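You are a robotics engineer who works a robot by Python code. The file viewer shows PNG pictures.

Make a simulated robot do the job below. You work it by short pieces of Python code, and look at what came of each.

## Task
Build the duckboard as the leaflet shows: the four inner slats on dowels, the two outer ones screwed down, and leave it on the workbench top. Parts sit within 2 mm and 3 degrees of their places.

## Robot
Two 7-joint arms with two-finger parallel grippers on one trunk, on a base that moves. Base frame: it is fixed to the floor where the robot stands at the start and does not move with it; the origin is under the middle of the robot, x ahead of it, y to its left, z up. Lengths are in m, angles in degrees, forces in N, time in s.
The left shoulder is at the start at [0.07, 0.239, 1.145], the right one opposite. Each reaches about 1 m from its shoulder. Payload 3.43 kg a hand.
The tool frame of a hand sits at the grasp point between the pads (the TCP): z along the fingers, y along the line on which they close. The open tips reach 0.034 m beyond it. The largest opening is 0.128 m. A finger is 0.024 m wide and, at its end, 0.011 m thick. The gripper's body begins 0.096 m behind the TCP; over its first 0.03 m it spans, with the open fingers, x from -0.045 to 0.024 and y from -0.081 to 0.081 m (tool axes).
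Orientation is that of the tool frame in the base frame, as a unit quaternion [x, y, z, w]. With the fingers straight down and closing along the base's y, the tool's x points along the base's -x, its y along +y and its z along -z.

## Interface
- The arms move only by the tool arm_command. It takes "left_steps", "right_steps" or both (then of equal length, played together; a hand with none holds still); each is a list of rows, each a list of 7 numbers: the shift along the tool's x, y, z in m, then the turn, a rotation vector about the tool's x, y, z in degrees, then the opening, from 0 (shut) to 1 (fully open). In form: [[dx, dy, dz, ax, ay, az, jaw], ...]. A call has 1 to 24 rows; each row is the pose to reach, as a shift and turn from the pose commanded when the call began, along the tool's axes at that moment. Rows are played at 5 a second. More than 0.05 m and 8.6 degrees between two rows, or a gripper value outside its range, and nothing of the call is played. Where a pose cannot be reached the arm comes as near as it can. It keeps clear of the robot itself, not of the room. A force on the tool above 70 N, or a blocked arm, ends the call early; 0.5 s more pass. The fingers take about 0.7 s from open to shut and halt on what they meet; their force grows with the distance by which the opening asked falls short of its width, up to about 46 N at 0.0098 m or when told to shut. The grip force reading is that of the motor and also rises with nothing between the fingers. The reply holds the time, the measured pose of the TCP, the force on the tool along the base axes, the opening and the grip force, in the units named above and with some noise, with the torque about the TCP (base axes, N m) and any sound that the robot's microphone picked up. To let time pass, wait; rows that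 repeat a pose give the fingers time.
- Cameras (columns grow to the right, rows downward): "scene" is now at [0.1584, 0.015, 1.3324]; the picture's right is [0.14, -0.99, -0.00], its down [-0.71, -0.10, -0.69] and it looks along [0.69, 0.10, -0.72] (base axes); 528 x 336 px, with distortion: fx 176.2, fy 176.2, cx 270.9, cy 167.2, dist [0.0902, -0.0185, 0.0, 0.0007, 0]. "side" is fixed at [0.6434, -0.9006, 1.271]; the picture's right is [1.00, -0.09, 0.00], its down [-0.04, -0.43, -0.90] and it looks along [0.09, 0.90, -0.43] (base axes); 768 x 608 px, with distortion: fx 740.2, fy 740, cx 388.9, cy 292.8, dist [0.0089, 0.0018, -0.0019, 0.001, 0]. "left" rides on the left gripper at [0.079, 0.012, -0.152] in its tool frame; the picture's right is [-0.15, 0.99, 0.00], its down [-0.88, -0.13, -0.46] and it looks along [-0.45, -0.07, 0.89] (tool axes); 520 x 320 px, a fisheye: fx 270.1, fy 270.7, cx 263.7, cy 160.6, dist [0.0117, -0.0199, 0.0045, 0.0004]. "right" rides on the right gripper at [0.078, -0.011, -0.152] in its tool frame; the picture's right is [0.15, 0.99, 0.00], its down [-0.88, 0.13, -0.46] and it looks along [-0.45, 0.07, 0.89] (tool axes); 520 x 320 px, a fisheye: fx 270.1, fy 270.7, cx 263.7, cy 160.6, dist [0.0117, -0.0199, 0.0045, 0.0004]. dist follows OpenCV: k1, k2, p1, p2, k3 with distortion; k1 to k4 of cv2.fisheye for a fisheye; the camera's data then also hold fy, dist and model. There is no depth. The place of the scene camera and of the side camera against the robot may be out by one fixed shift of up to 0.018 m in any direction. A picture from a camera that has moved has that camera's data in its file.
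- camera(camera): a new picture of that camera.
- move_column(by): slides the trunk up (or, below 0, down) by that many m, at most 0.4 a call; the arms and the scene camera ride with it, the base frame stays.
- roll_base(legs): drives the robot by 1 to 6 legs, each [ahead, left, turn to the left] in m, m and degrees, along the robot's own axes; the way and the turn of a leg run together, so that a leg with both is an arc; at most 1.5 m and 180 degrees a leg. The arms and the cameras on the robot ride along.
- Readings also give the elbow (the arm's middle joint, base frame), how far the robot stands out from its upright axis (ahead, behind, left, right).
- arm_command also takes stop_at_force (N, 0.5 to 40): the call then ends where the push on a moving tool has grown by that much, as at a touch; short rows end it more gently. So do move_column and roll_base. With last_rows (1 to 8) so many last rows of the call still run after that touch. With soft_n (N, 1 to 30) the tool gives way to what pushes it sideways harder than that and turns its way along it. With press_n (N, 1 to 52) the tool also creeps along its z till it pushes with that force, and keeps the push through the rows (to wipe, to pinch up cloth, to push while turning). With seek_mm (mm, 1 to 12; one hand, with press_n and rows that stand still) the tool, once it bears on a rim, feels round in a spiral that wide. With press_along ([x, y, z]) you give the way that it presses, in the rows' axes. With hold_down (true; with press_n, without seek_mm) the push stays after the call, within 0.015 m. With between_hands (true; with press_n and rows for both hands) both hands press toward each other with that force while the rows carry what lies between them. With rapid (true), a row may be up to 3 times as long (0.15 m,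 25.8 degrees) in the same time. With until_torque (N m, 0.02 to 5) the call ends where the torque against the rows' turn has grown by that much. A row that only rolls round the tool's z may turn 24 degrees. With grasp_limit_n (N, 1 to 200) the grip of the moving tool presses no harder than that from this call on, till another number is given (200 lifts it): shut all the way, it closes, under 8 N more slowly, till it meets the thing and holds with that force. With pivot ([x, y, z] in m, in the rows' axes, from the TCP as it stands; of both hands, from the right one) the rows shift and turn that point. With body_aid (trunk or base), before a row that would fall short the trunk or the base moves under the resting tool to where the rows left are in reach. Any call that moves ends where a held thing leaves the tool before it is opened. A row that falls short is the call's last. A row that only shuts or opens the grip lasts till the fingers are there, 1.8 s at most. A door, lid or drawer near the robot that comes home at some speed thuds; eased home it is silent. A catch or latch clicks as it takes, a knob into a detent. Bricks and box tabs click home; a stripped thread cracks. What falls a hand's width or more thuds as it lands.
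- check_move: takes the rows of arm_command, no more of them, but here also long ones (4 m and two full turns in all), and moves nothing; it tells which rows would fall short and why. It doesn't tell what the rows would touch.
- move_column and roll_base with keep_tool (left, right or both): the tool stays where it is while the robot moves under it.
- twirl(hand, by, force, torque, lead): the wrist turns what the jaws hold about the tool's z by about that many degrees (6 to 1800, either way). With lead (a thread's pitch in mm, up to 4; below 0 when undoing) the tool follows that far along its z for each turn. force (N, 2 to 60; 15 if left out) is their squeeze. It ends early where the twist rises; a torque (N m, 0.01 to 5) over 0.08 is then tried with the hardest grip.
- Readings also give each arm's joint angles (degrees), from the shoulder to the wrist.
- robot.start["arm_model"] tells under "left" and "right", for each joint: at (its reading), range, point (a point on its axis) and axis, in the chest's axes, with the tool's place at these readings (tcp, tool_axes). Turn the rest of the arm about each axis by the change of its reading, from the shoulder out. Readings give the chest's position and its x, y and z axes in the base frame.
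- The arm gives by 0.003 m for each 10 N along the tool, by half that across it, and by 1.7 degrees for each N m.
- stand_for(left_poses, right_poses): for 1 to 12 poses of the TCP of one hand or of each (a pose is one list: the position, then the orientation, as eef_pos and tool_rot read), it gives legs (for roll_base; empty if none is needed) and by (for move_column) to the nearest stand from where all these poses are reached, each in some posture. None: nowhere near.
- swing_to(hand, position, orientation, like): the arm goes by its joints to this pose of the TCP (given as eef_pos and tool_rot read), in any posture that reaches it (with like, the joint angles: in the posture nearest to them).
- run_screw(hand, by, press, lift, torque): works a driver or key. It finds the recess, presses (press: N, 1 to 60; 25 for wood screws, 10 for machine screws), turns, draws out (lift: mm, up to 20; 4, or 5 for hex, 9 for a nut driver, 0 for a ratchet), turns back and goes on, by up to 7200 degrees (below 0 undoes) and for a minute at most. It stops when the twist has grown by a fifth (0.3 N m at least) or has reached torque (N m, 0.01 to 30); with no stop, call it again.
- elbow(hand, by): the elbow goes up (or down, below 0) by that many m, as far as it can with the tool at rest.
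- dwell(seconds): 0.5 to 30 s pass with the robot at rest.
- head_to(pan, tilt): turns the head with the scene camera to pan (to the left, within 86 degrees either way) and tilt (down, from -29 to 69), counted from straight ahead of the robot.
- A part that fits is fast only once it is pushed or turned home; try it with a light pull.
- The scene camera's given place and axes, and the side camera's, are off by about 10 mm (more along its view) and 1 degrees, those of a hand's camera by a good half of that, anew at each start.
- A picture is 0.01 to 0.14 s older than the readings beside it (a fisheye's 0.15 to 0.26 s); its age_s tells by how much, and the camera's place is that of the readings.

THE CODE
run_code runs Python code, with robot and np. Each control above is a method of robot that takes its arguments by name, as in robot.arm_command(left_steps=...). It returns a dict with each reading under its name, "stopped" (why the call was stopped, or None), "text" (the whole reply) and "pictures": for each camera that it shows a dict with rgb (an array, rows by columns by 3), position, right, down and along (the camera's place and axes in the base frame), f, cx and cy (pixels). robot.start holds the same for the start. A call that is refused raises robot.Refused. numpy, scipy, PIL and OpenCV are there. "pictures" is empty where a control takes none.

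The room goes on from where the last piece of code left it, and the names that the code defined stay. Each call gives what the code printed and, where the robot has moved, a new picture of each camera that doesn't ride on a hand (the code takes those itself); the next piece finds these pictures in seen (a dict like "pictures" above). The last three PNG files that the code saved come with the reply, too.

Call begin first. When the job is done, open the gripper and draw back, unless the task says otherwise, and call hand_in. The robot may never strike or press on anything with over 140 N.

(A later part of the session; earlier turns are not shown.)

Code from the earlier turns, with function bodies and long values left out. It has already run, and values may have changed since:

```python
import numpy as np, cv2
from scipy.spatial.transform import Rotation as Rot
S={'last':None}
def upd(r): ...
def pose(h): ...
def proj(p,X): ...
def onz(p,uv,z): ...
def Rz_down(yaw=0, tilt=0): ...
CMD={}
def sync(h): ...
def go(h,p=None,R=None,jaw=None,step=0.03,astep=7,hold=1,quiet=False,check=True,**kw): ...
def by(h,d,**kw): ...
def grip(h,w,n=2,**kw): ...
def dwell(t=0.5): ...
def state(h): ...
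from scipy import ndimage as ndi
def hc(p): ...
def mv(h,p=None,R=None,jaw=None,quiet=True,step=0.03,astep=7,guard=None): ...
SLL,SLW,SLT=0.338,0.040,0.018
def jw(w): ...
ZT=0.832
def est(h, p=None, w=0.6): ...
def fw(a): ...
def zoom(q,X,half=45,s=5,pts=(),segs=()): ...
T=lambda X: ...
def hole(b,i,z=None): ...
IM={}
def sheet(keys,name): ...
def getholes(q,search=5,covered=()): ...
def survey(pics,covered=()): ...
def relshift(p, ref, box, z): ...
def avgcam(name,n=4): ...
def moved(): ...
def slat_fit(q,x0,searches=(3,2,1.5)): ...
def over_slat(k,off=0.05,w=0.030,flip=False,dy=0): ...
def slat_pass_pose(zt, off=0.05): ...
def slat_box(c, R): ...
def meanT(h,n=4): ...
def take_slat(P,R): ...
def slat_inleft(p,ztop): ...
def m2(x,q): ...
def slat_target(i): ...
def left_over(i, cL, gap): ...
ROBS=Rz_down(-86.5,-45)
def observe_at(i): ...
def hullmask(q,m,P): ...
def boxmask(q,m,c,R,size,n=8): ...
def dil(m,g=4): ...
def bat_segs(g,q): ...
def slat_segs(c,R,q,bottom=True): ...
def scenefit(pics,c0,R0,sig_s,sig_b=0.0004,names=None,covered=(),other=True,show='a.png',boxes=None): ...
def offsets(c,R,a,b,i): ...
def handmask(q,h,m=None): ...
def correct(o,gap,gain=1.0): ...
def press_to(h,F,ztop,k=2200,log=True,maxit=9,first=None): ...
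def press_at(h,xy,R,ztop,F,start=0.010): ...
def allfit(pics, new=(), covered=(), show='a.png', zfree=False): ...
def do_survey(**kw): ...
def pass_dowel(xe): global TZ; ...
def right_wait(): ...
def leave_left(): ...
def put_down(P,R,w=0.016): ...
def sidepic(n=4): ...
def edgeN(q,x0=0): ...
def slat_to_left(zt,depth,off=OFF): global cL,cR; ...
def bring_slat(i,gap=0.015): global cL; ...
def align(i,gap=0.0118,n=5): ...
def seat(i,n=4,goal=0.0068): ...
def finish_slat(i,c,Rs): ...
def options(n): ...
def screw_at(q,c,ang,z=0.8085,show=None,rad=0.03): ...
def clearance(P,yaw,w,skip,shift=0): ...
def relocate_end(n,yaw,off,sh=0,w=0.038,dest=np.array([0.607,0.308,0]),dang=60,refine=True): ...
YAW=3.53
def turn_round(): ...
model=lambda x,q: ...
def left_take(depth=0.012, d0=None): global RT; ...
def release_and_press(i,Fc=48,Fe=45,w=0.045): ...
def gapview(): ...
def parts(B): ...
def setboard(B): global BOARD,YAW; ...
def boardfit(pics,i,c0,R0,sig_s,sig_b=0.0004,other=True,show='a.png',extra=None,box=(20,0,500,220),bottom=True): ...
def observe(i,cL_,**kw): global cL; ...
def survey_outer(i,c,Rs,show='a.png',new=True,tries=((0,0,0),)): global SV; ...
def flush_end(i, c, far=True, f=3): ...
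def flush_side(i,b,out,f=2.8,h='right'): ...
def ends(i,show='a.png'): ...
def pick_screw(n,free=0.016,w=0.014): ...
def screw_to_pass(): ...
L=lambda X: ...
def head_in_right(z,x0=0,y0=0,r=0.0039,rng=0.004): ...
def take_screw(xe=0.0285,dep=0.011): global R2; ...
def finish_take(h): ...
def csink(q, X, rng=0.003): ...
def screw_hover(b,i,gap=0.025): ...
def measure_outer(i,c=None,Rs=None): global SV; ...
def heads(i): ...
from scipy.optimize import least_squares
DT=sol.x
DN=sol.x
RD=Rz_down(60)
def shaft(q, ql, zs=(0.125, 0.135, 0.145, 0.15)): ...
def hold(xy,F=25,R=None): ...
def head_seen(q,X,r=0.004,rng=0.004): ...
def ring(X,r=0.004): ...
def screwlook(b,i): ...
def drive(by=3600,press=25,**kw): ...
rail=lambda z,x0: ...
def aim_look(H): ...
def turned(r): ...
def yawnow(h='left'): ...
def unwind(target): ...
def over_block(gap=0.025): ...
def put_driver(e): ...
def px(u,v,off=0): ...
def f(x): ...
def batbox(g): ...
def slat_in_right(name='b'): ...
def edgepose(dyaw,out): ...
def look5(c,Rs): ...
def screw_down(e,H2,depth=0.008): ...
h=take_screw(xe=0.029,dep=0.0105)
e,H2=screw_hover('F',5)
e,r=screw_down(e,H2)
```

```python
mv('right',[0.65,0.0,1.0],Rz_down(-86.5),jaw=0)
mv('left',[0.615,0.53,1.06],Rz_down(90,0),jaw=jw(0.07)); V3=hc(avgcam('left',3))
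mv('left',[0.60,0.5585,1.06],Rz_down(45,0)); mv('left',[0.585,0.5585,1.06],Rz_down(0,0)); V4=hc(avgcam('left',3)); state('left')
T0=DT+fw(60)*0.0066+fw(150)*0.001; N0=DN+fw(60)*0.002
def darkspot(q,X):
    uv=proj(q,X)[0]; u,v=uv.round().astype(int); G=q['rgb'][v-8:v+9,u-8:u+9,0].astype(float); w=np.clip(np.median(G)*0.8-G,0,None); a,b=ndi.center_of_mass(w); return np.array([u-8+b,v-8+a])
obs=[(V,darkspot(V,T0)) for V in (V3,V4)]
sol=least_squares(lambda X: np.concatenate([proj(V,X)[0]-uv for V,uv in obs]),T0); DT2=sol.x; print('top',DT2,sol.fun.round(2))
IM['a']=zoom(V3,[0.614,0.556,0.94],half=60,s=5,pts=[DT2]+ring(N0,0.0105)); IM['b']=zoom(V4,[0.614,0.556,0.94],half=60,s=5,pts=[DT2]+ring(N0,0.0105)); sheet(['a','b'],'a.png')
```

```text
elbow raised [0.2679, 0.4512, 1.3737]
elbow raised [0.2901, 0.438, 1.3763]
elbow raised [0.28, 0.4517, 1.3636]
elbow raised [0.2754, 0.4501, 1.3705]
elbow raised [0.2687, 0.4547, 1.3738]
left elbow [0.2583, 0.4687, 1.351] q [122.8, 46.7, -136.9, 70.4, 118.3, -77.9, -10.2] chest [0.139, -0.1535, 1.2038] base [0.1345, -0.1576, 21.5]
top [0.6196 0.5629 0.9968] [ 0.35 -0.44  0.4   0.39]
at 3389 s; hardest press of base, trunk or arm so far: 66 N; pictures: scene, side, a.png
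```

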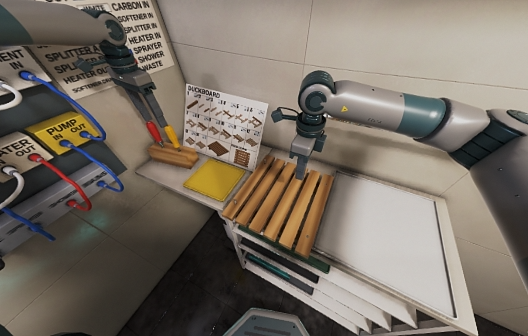

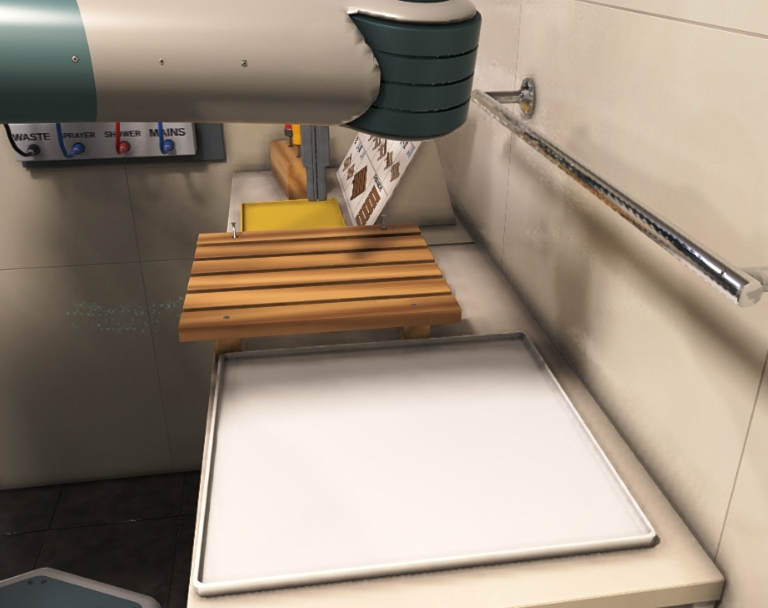

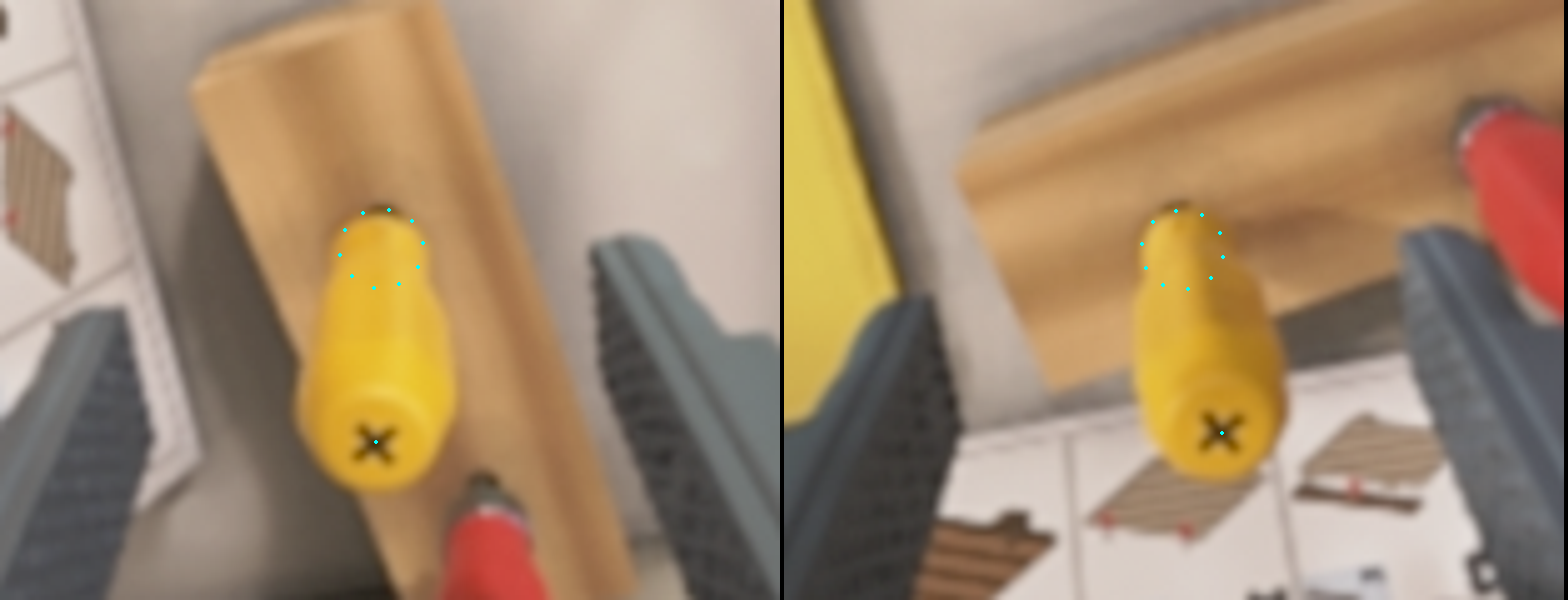

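```python
N2=N0+[0.0002,0.0013,0]; u=(DT2-N2)/np.linalg.norm(DT2-N2); print(u)
RT_=Rot.from_rotvec(np.cross([0,0,1.0],u))*RD; PD2=DT2-u*0.031-RT_.apply([0,0.0005,0])
mv('left',PD2+u*0.085,RT_,jaw=jw(0.056)); q=est('left',w=1.0)
r=go('left',PD2+u*0.03,RT_,step=0.006,stop_at_force=3,check=False,quiet=True); assert not r['stopped']
q=est('left',w=1.0)
r=go('left',PD2,RT_,step=0.006,stop_at_force=3,check=False); assert not r['stopped']
state('left')
q=hc(avgcam('left',3)); X=onz(q,darkspot(q,DT2),DT2[2])[0]; tt=q['R'].inv().apply(X-q['P']); print('top in tool',tt,'neck',q['R'].inv().apply(N2-q['P']))
if abs(tt[0])>0.001: by('left',RT_.apply([tt[0]*0.8,0,0]),check=False,quiet=True)
r=grip('left',0,n=4,grasp_limit_n=200)
r=go('left',CMD['left'][0]+u*0.03,step=0.004,stop_at_force=8,check=False,hold=3); assert not r['stopped']
r=go('left',CMD['left'][0]+u*0.075,step=0.008,stop_at_force=8,check=False,hold=3); print(r.get('left_mean force')); assert not r['stopped']
q=hc(avgcam('left',2)); IM['b']=zoom(q,q['P']+q['R'].apply([0,0,0.02]),half=80,s=3.5); sheet(['b'],'a.png')
```

```text
[0.0293 0.0454 0.9985]
elbow raised [0.2859, 0.4508, 1.3612]
left t=3401.4 pos [0.6181 0.5615 0.9663] F [-0.6, -0.5, 0.9] T [0.02, 0.02, 0.06] w 0.0567 g 0.0 stopped: None
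left elbow [0.3002, 0.4675, 1.2698] q [105.7, 44.7, -123.3, 60.1, 113.3, -78.7, 47.5] chest [0.139, -0.1529, 1.1989] base [0.1345, -0.1576, 21.5]
top in tool [ 0.0007  0.     -0.0311] neck [0.0002 0.     0.0705]
left t=3403.1 pos [0.6181 0.5616 0.9661] F [1.2, 1.1, 1.1] T [0.08, -0.06, 0.0] w 0.0266 g 45.8 stopped: None
left t=3405.4 pos [0.6199 0.5628 0.9952] F [0.2, -0.2, -0.2] T [0.01, -0.01, -0.02] w 0.0266 g 46.2 stopped: None
left t=3409.2 pos [0.6222 0.5661 1.0698] F [0.6, 0.0, 0.3] T [0.01, -0.01, -0.02] w 0.0266 g 46.0 stopped: None
[-0.11, 0.18, -0.71]
at 3410 s; hardest press of base, trunk or arm so far: 66 N; pictures: scene, side, a.png
```

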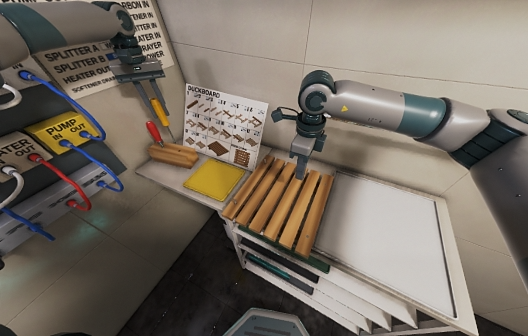

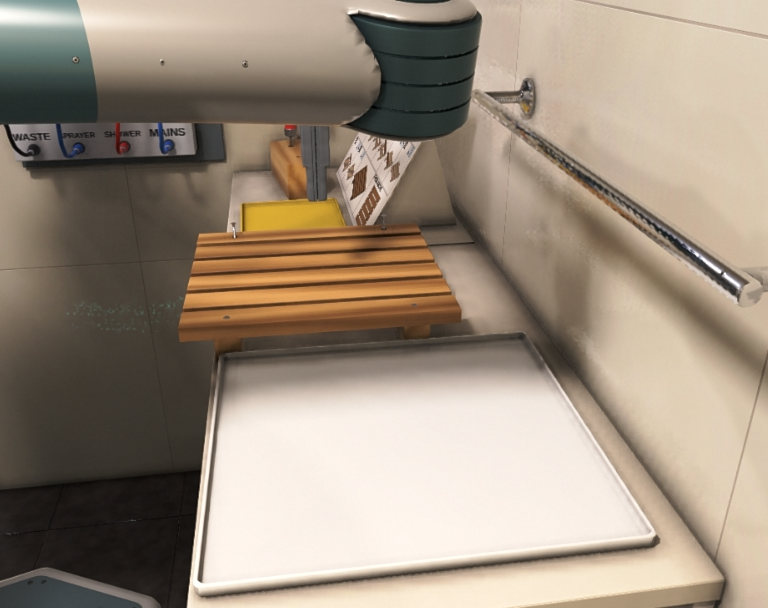

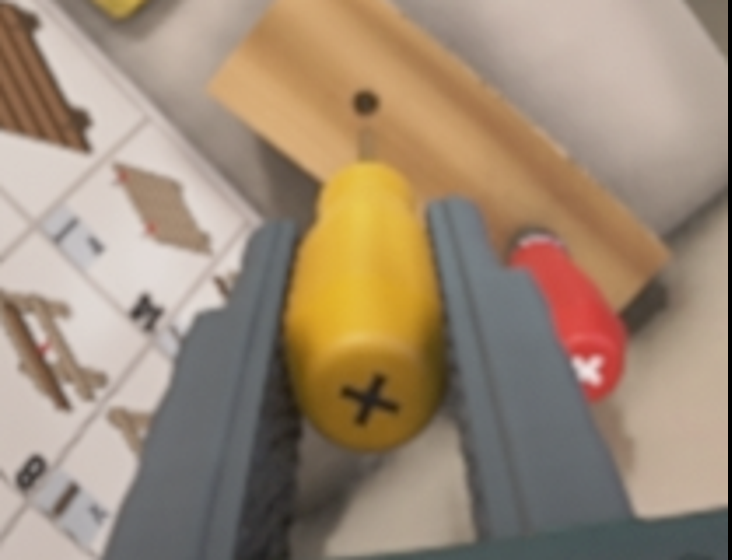

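```python
DTIP=np.array([0.0012,0.0,0.160])
mv('left',[0.61,0.42,1.085],Rz_down(57))
mv('right',[0.64,0.07,0.97],ROBS); 
r=hold(slat_target(5)[0]); print(dwell()['right_mean force'])
H=hole('N',5,ZT+SLT+0.0217); RS=Rz_down(57)
mv('left',[0.53,0.27,1.085],RS)
mv('left',H+[0,0,0.04]-RS.apply(DTIP),RS); mv('left',H+[0,0,0.016]-RS.apply(DTIP),RS,guard=False); state('left')
e=aim_look(H)
L=S['last']; Ax=np.array(L['chest axes']); Sh=np.array(L['chest position'])+Ax.T@np.array([0.0652,0.2391,0.0007]); W=pose('left')[0]+[0,0,0.236]; El=np.array(L['left_elbow'])
dd=(W-Sh)/np.linalg.norm(W-Sh); cc=Sh+dd*((El-Sh)@dd); rad=np.linalg.norm(El-cc); print('largest elbow y',cc[1]+rad*np.sqrt(1-dd[1]**2))
```

```text
>> stopped in row 8 (right hand): force
clock: 3421.5
left_eef_pos: [0.6081, 0.4178, 1.0835]
left_tool_rot: [-0.479, 0.878, 0.001, 0.002]
left_wrist_force: [0.3, 0.1, 0.2]
left_mean force: [-0.05, 0.03, -0.6]
left_wrist_torque: [-0.02, 0.0, 0.03]
left_width: 0.0266
left_gripper_force: 45.7
left_joint angles: [121.1, 45.1, -122.3, 87.3, 111.6, -82.5, 70.3]
left_elbow: [0.2739, 0.4623, 1.3547]
right_eef_pos: [0.639, 0.1708, 0.8819]
right_
[0.08, 0.84, 24.26]
left [0.5229 0.178  1.0453] err [-0.0005  0.0032  0.0024] [-0.256  -0.0087 -0.2301]
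left elbow [0.3133, 0.42, 1.39] q [124.2, 36.3, -119.8, 123.9, 108.9, -69.5, 112.6] chest [0.138, -0.1555, 1.2011] base [0.1345, -0.1576, 21.5]
left elbow [0.3133, 0.42, 1.39] q [124.2, 36.3, -119.8, 123.9, 108.9, -69.5, 112.6] chest [0.138, -0.1555, 1.2011] base [0.1345, -0.1576, 21.5]
  shaft [-4.4 -4.5 -4.4 -4.3] head -1.0 score 21
  shaft [-0.8 -0.6 -0.9  0.3] head -0.7 score 25
head-tip [  2.94  -1.76 -13.18] cond 1.2
largest elbow y 0.4541300039995071
at 3431 s; hardest press of base, trunk or arm so far: 66 N; pictures: scene, side, a.png
```

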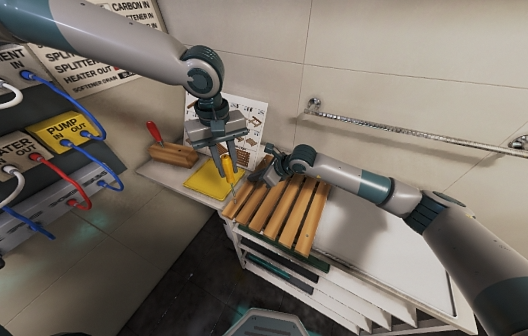

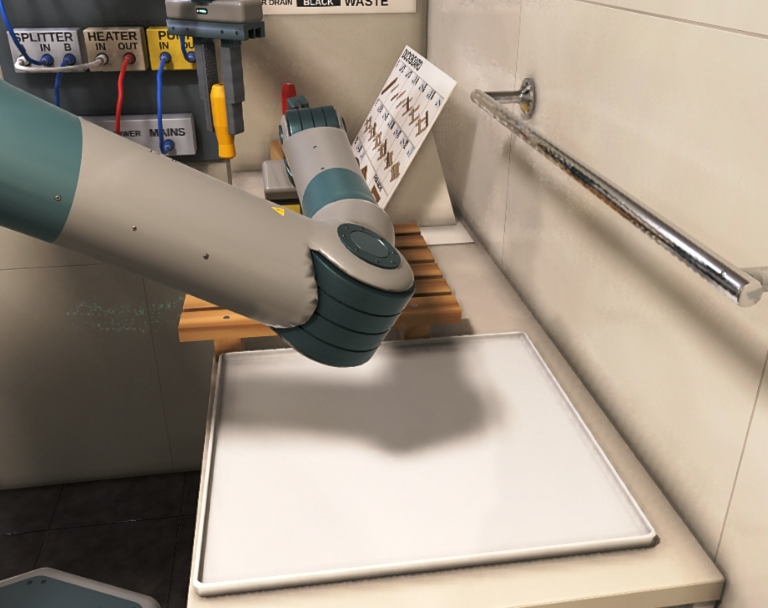

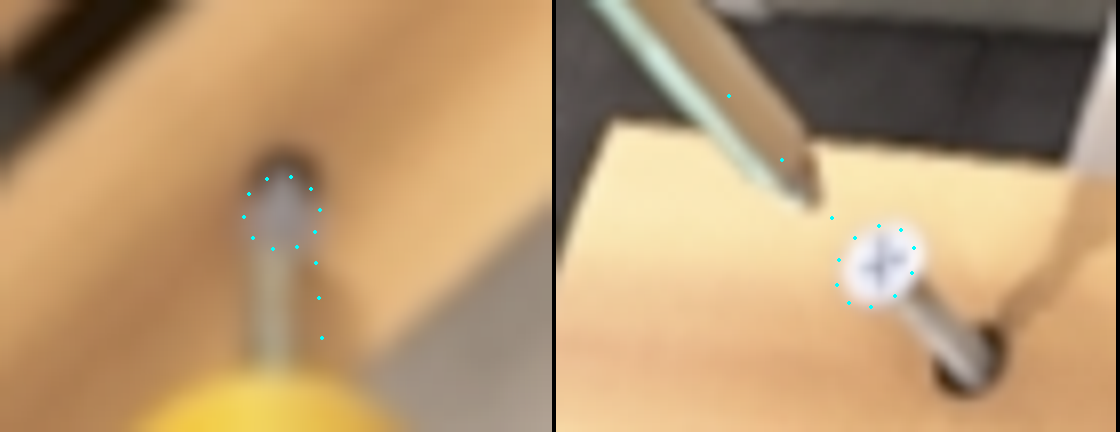

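```python
by('left',fw(147)*0.0004+fw(57)*0.0008+[0,0,-0.0065],check=False,quiet=True,step=0.004); e=aim_look(H); state('right')
```

```text
shaft [-4.2 -4.2 -4.3 -4.3] head 0.0 score 21
  shaft [-0.6 -0.6 -0.8  0.7] head -1.7 score 25
head-tip [ 3.02 -3.08 -8.26] cond 1.2
right elbow [0.6656, -0.3367, 0.9971] q [58.9, 20.8, -73.3, 104.4, -122.0, 54.3, 5.8] chest [0.138, -0.1555, 1.2011] base [0.1345, -0.1576, 21.5]
at 3433 s; hardest press of base, trunk or arm so far: 66 N; pictures: scene, side, a.png
```

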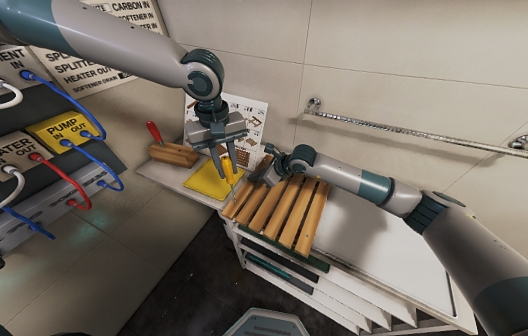

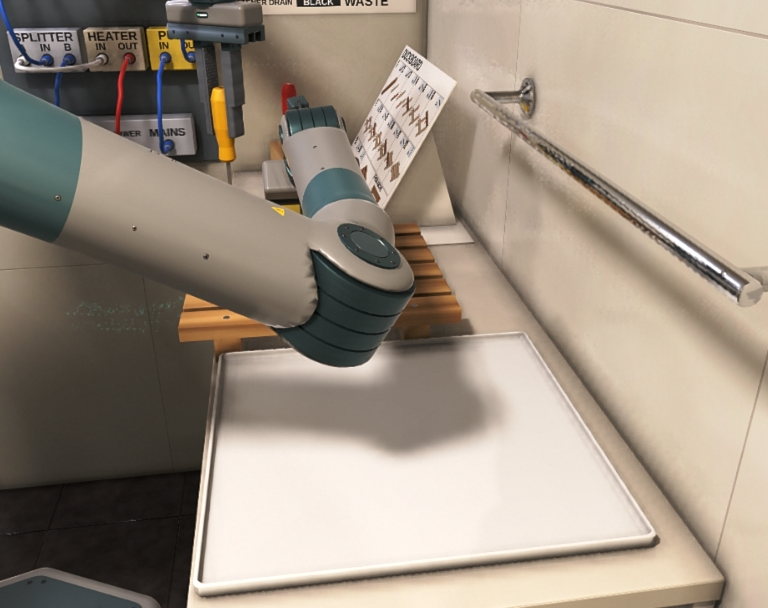

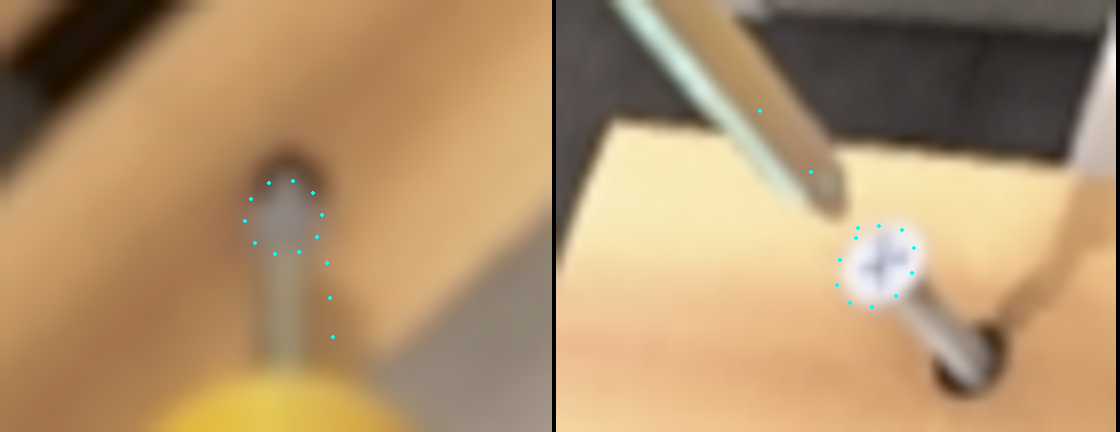

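```python
r=drive(); tot=turned(r); print(r['right_elbow']); screwlook('N',5)
```

```text
Traceback (most recent call last):
  File "code199", line 1, in <module>
    r=drive(); tot=turned(r); print(r['right_elbow']); screwlook('N',5)
  File "code158", line 2, in drive
    r=robot.run_screw(hand='left',by=by,press=press,lift=4,**kw); upd(r); t=r['text']; k=t.find('stops so far')
Refused: the controller broke the call off; the robot may have moved
at 3494 s; hardest press of base, trunk or arm so far: 66 N; pictures: scene, side
```

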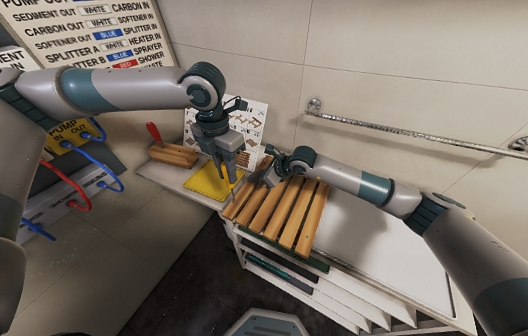

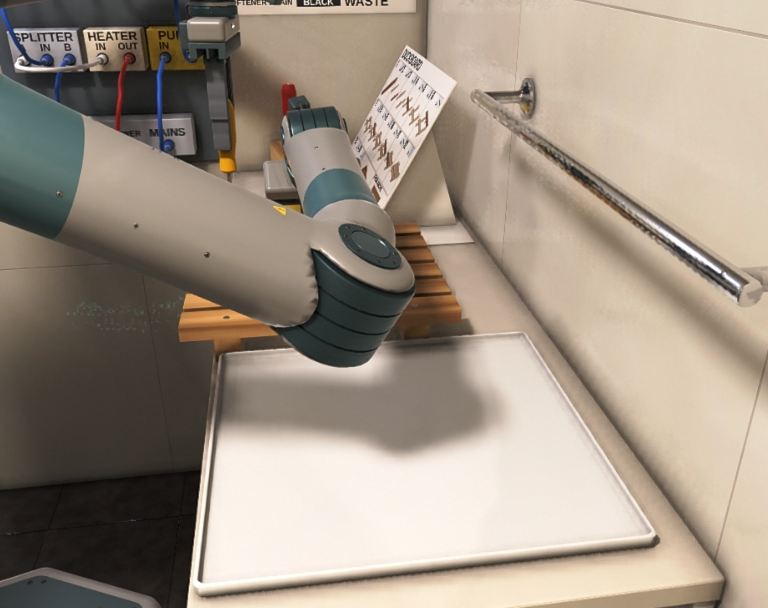

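```python
r=dwell(1.0); print(r['text']); screwlook('N',5)
```

```text
clock: 3494.6
left_eef_pos: [0.5209, 0.1821, 1.0233]
left_tool_rot: [0.999, -0.034, -0.002, 0.003]
left_wrist_force: [-0.8, -1.0, -0.9]
left_mean force: [-0.05, -0.82, -0.81]
left_wrist_torque: [-0.19, 0.01, 0.03]
left_width: 0.0266
left_gripper_force: 46.0
left_joint angles: [93.9, 41.9, -85.1, 125.2, 96.9, -94.3, -121.9]
left_elbow: [0.334, 0.4617, 1.2311]
right_eef_pos: [0.6391, 0.1706, 0.8824]
right_tool_rot: [0.629, 0.669, 0.274, -0.287]
right_wrist_force: [0.2, 0.3, -0.1]
right_mean force: [-0.19, -0.08, 0.08]
right_wrist_torque: [0.01, 0.06, -0.04]
right_width: 0.0001
right_gripper_force: 0.0
right_joint angles: [58.4, 20.8, -73.3, 104.4, -122.4, 54.1, 5.6]
right_elbow: [0.6641, -0.3363, 1.0002]
trunk travel left (down, up): [-0.686, 0.254]
robot x, y, heading: [0.1345, -0.1576, 21.5]
stands out: [0.634, 0.299, 0.574, 0.433]
chest position: [0.1394, -0.1543, 1.2049]
chest axes: [[0.9294, 0.3691, -0.0042], [-0.3691, 0.9294, -0.0006], [0.0037, 0.0021, 1.0]]
head pan, tilt: [8.0, 46.1]
hardest press of base, trunk or arm so far: 66 N
stops so far: 1
at 3496 s; hardest press of base, trunk or arm so far: 66 N; pictures: scene, side, a.png
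```

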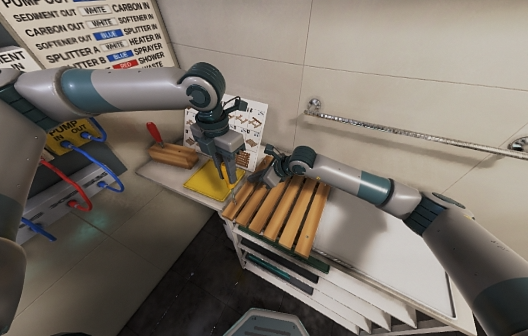

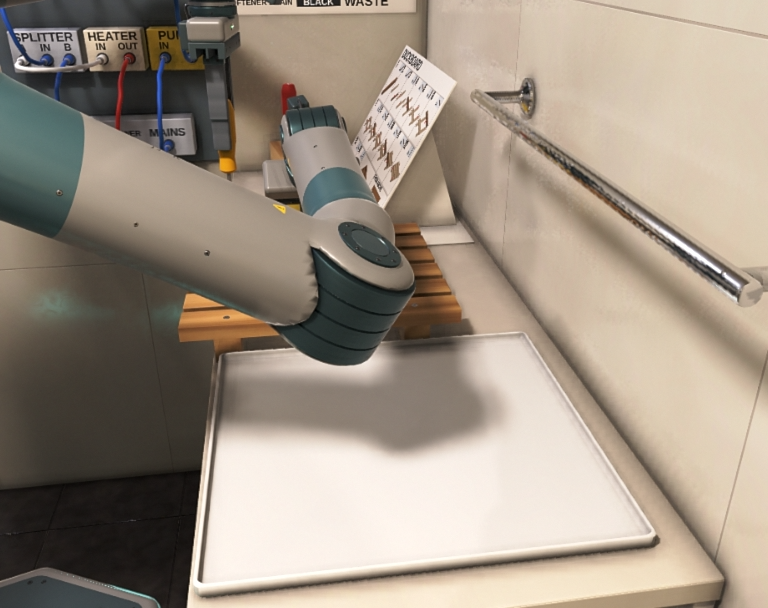

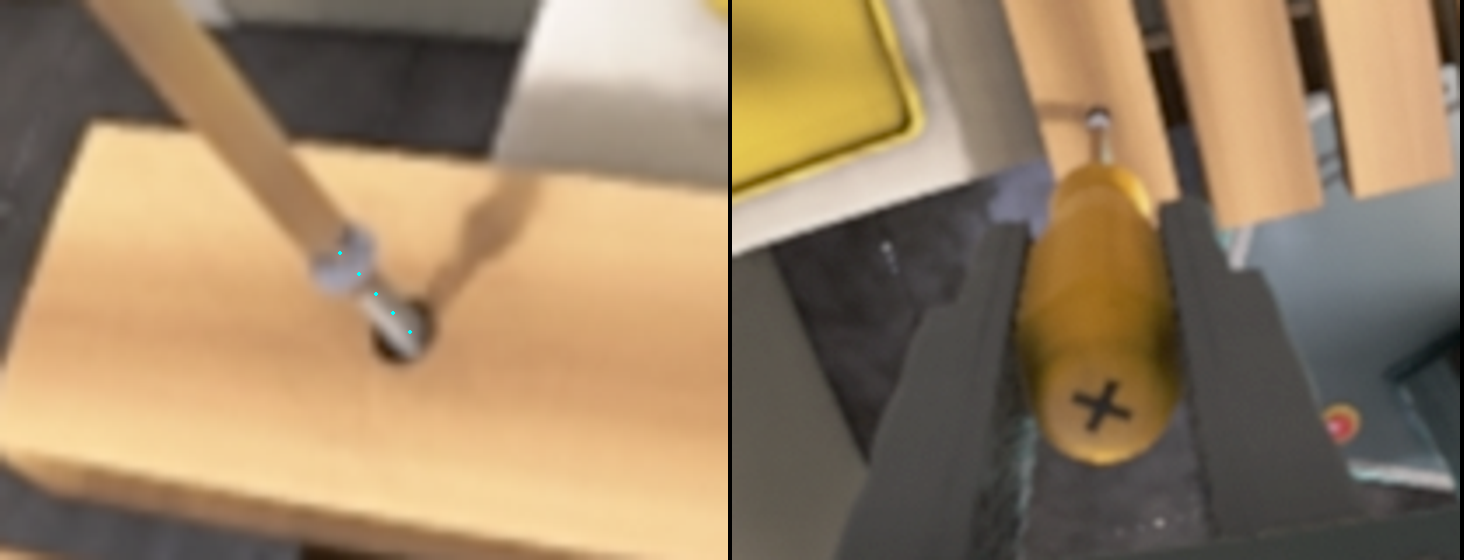

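```python
sync('left'); sync('right')
def rehold(F=25):
    along=pose('right')[1].inv().apply([0,0,-1.0])
    r=robot.arm_command(right_steps=[[0,0,0,0,0,0,0]]*6,press_n=F,press_along=[float(a) for a in along],hold_down=True); upd(r); print('hold',r['right_wrist_force'],r['stopped'])
rehold()
by('left',[0,0,0.006],check=False,quiet=True,step=0.003)
print(dwell()['right_mean force'])
r=drive(by=540); tot=800+turned(r); print(r['right_elbow']); screwlook('N',5)
```

```text
hold [-0.2, -0.4, 25.7] None
[-0.53, -0.38, 25.91]
3550.2 [0.5206, 0.1808, 1.0236] [2.0, 0.2, -0.6] 0.0266 [0.3305, 0.4599, 1.2313] right [0.0, -1.0, 24.7] | stops so far: 1; turned: 538.0 | stopped: None
[0.6645, -0.3369, 0.9957]
at 3551 s; hardest press of base, trunk or arm so far: 66 N; pictures: scene, side, a.png
```

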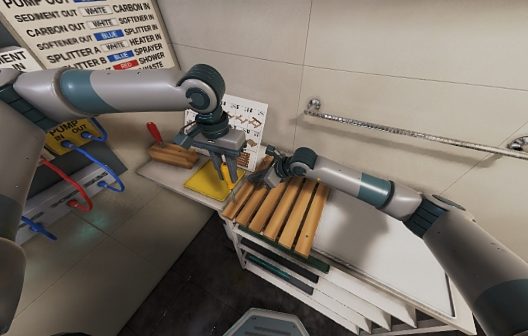

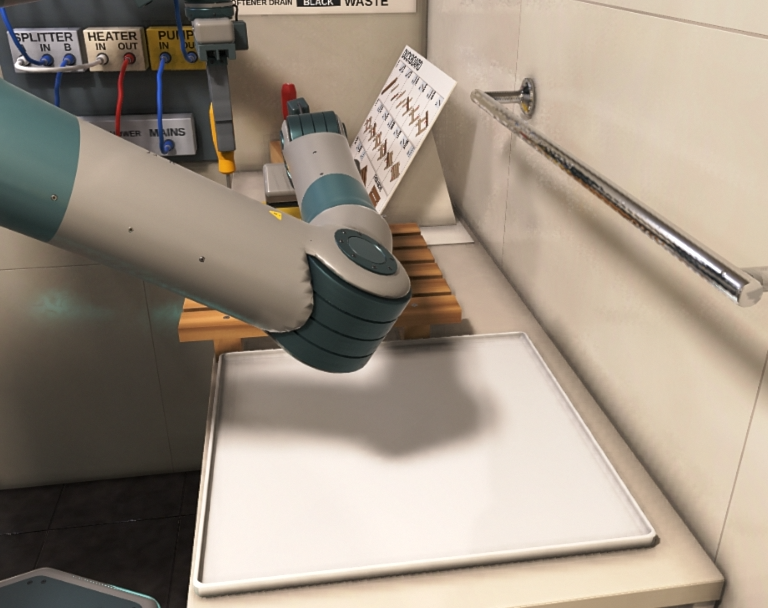

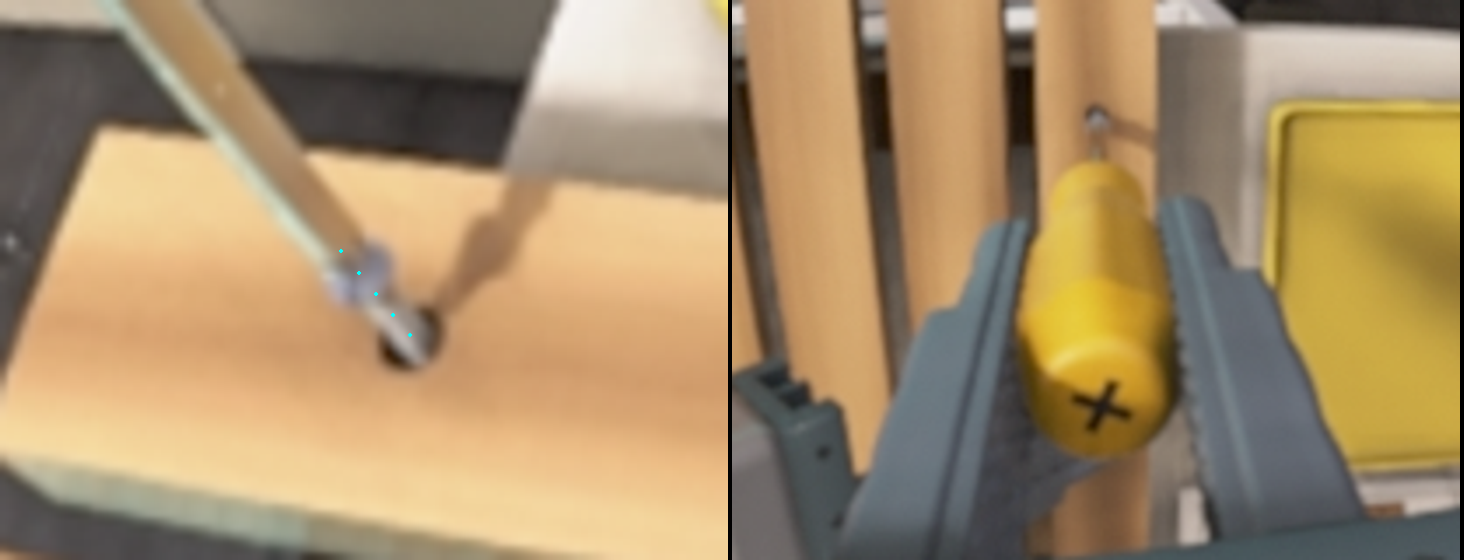

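```python
def drive_home(tot,n=6):
    for k in range(n):
        r=drive(by=720); tot+=turned(r)
        if r['stopped'] or r['right_elbow'][2]<0.94 or r['left_elbow'][1]>0.485 or r['right_wrist_force'][2]<15: break
    print('total',tot,r['right_elbow']); return tot
tot=drive_home(tot); screwlook('N',5)
```

```text
3591.6 [0.5197, 0.179, 1.0191] [1.6, -0.8, -0.9] 0.0266 [0.3419, 0.4556, 1.1872] right [0.5, -1.5, 25.2] | stops so far: 1; turned: 717.0 | stopped: None
3635.6 [0.5206, 0.1802, 1.0162] [0.9, -0.9, -1.4] 0.0266 [0.3394, 0.4557, 1.1691] right [0.3, 0.1, 24.5] | stops so far: 1; turned: 717.0 | stopped: None
3678.2 [0.521, 0.1815, 1.0117] [1.3, -0.3, -0.6] 0.0266 [0.3372, 0.458, 1.1707] right [0.2, 0.3, 24.5] | stops so far: 1; turned: 717.0 | stopped: None
3731.6 [0.52, 0.1814, 1.0133] [-0.4, -0.1, -1.3] 0.0266 [0.3383, 0.4566, 1.1723] right [-0.1, 0.7, 23.8] | stops so far: 1; turned: 546.0 | stopped: None
3783.0 [0.5201, 0.181, 1.0075] [-0.2, -1.3, -2.1] 0.0265 [0.334, 0.4586, 1.1729] right [-0.4, -0.2, 24.1] | stops so far: 1; turned: 454.0; stopped: the bit has found no recess | stopped: the bit has found no recess
total 4489.0 [0.6677, -0.34, 0.989]
at 3784 s; hardest press of base, trunk or arm so far: 66 N; pictures: scene, side, a.png
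```

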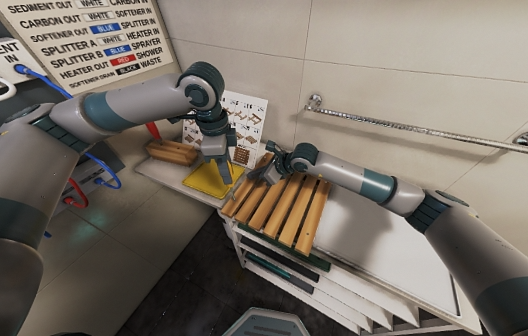

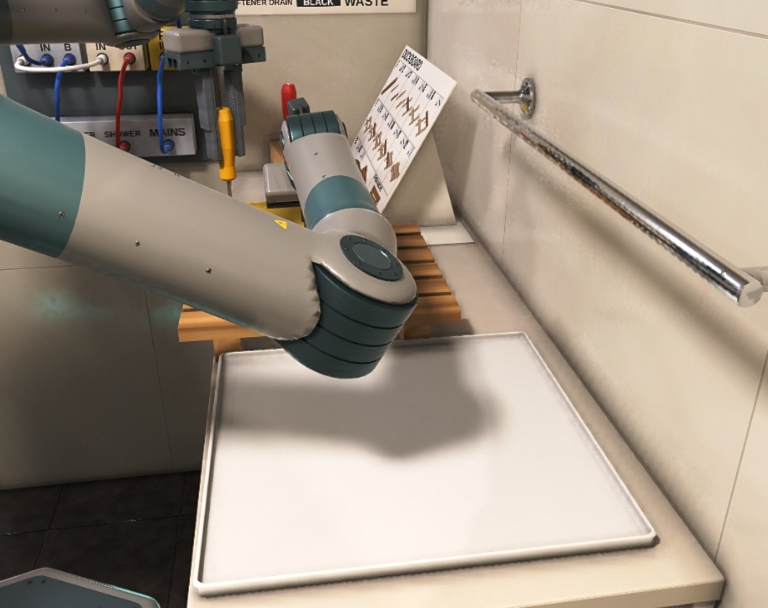

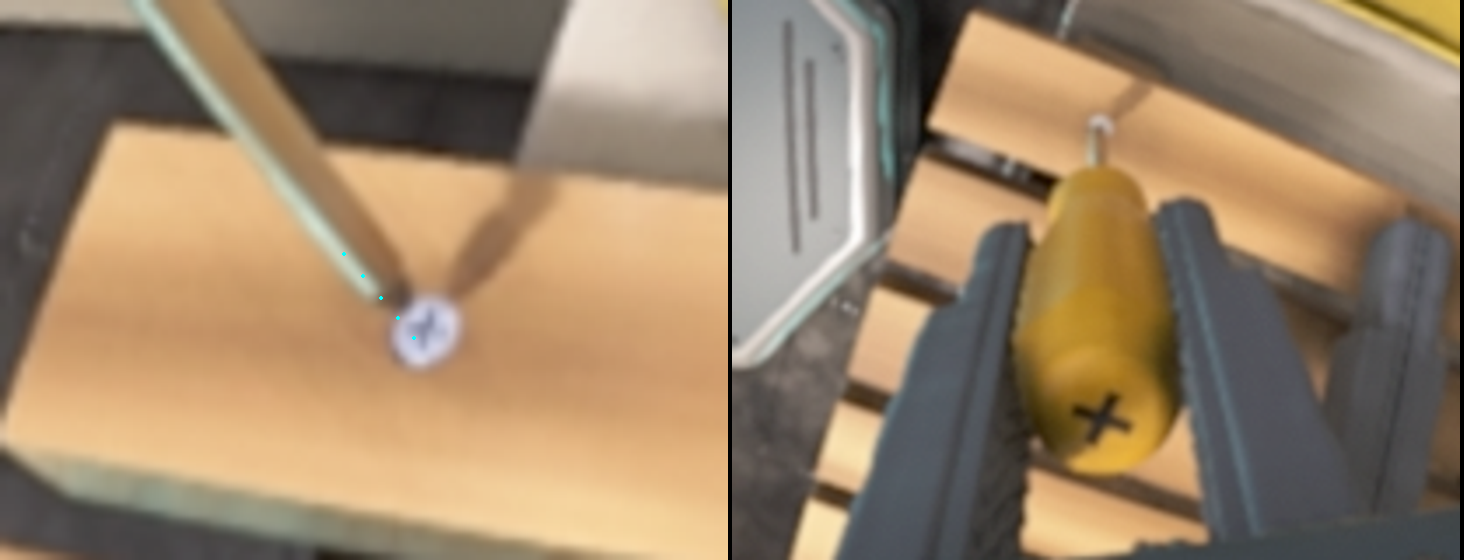

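```python
r=drive(by=360,press=28,torque=0.72); tot+=turned(r); screwlook('N',5)
```

```text
3791.7 [0.5235, 0.1826, 1.0008] [-1.8, 0.3, 9.1] 0.0266 [0.3378, 0.4542, 1.1463] right [0.1, -1.9, 26.8] | stops so far: 1; turned: 2.0; stopped: the twist has grown | stopped: the twist has grown
at 3793 s; hardest press of base, trunk or arm so far: 66 N; pictures: scene, side, a.png
```

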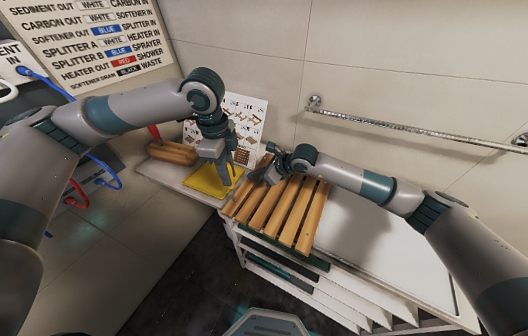

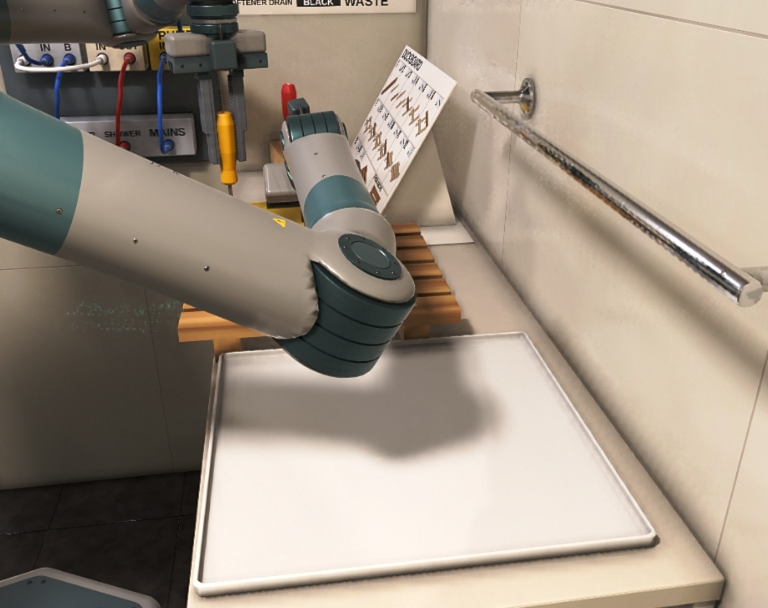

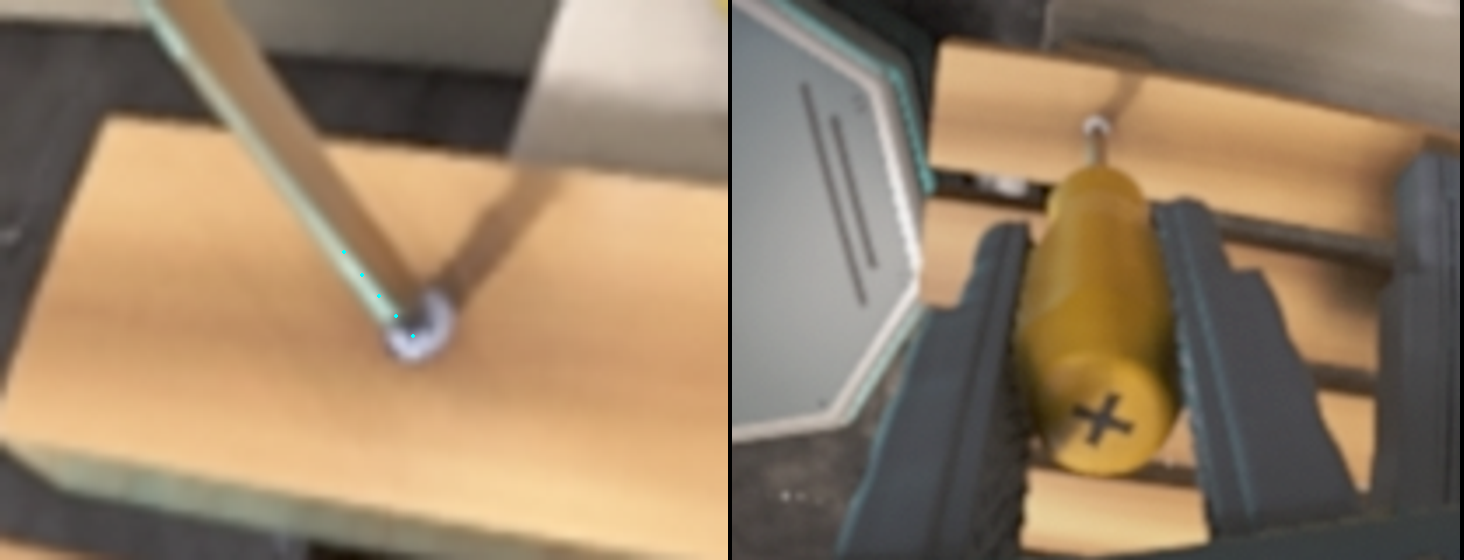

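```python
sync('left')
by('left',[0,0,0.012],check=False,quiet=True,step=0.004); P=CMD['left'][0]
go('left',[P[0],P[1],1.075],check=False,quiet=True)
qr=hc(avgcam('right',4)); IM['c']=zoom(qr,hole('N',5,ZT+SLT),half=14,s=15); sheet(['c'],'b.png'); state('left')
mv('left',[0.56,0.225,1.075],Rz_down(-57)); mv('left',[0.71,0.225,1.075]); state('left')
DTIP=np.array([0.0008,0.0,0.156]); H=hole('F',5,ZT+SLT+0.022); RS=Rz_down(-57)
mv('left',H+[0,0,0.04]-RS.apply(DTIP),RS,guard=False); mv('left',H+[0,0,0.018]-RS.apply(DTIP),RS,guard=False); state('left')
e=aim_look(H); print(dwell()['right_mean force'])
```

```text
left elbow [0.3321, 0.4604, 1.2333] q [95.0, 41.3, -75.6, 122.6, 102.9, -101.7, -8.0] chest [0.1387, -0.1565, 1.1926] base [0.1345, -0.1576, 21.5]
left elbow [0.4215, 0.3923, 1.2455] q [96.1, 26.8, -82.2, 83.2, 93.9, -101.0, -21.4] chest [0.1387, -0.1556, 1.1982] base [0.1345, -0.1576, 21.5]
left elbow [0.4548, 0.3471, 1.2328] q [95.0, 19.2, -84.3, 74.0, 92.5, -98.6, -23.3] chest [0.1382, -0.1561, 1.192] base [0.1345, -0.1576, 21.5]
  shaft [0.9 0.9 1.  0.7] head 1.5 score 21
  shaft [-1.1 -1.1 -1.2  0.1] head 0.8 score 24
head-tip [  0.29  -2.03 -17.02] cond 1.1
[-0.17, 0.06, 24.64]
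at 3803 s; hardest press of base, trunk or arm so far: 66 N; pictures: scene, side, b.png, a.png
```

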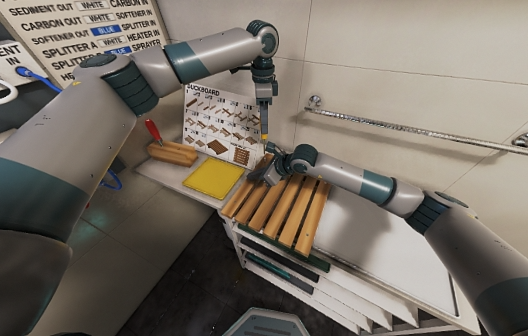

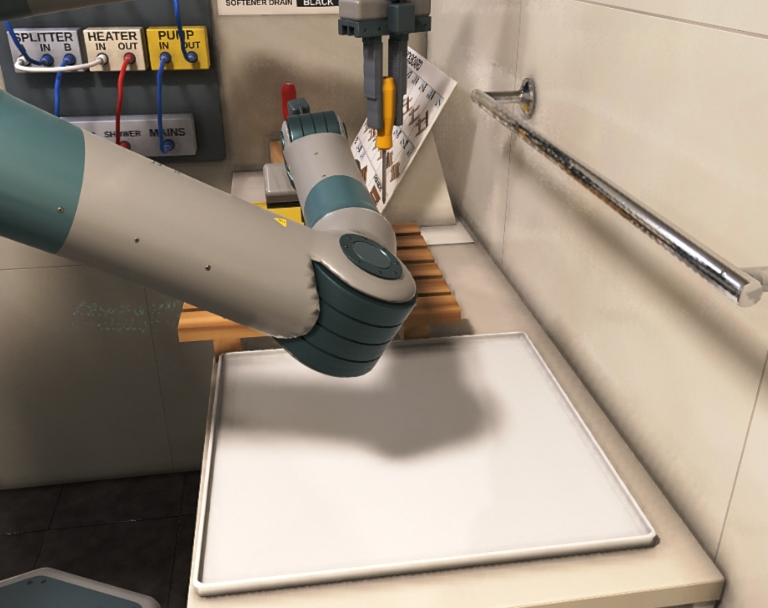

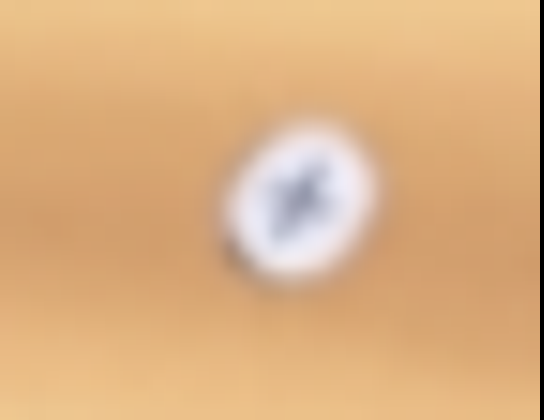

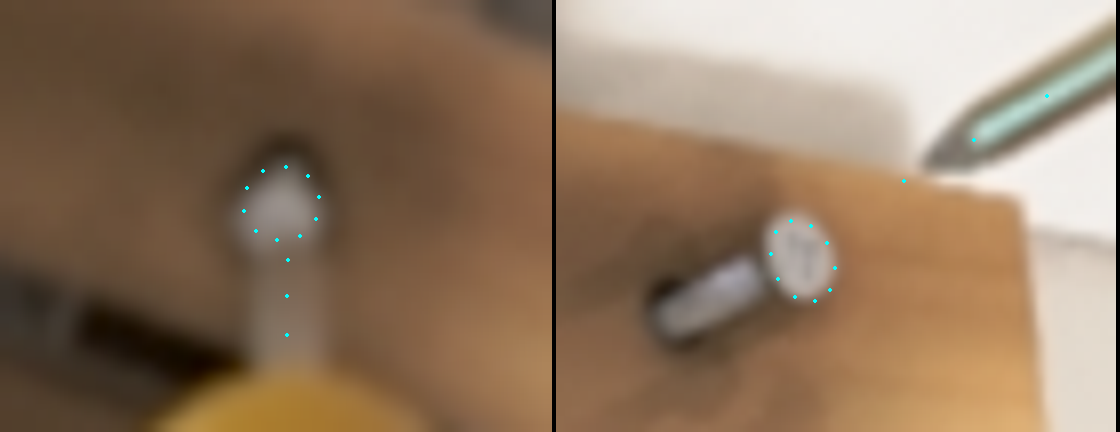

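```python
by('left',[0.0002,-0.0014,-0.0115],check=False,quiet=True,step=0.004); e=aim_look(H)
```

```text
shaft [ 1.4  1.5  1.5 -0.8] head -1.2 score 23
  shaft [-0.6 -0.7 -0.8 -3.2] head -0.2 score 24
head-tip [ 2.52  0.91 -5.45] cond 1.1
at 3805 s; hardest press of base, trunk or arm so far: 66 N; pictures: scene, side, a.png
```

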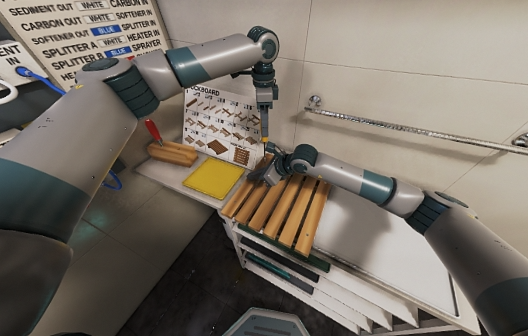

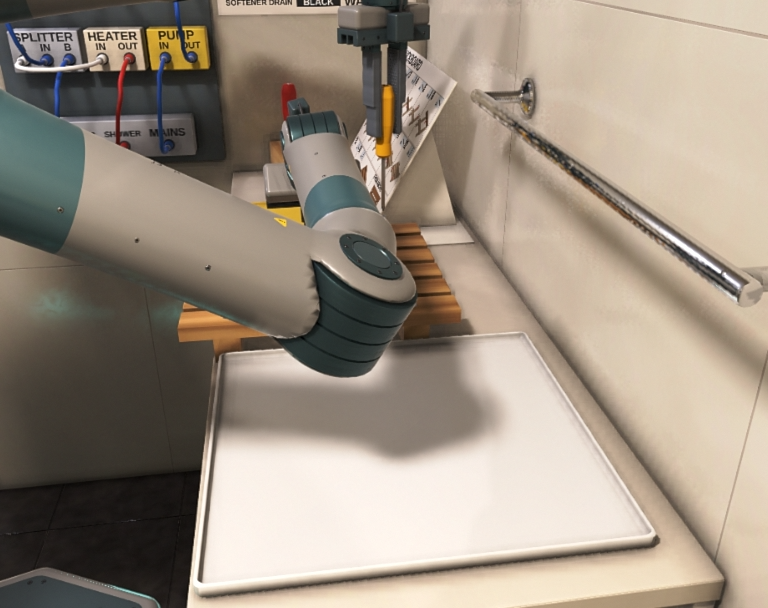

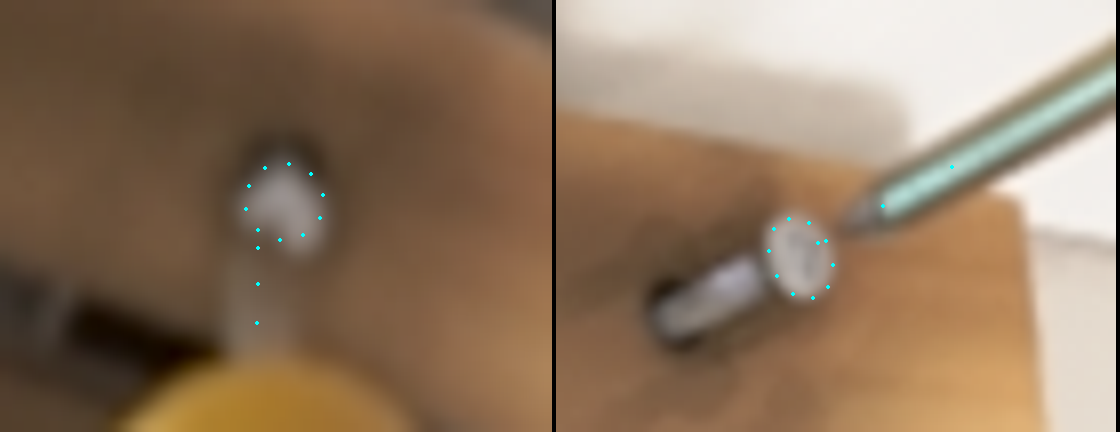

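```python
by('left',fw(33)*0.0015,check=False,quiet=True,step=0.004); e=aim_look(H)
```

```text
shaft [1.5 1.5 1.5 1.5] head 0.3 score 22
  shaft [-1.5 -1.5 -1.6 -5.5] head -1.5 score 23
head-tip [ 1.1   0.6  -4.93] cond 1.1
at 3807 s; hardest press of base, trunk or arm so far: 66 N; pictures: scene, side, a.png
```

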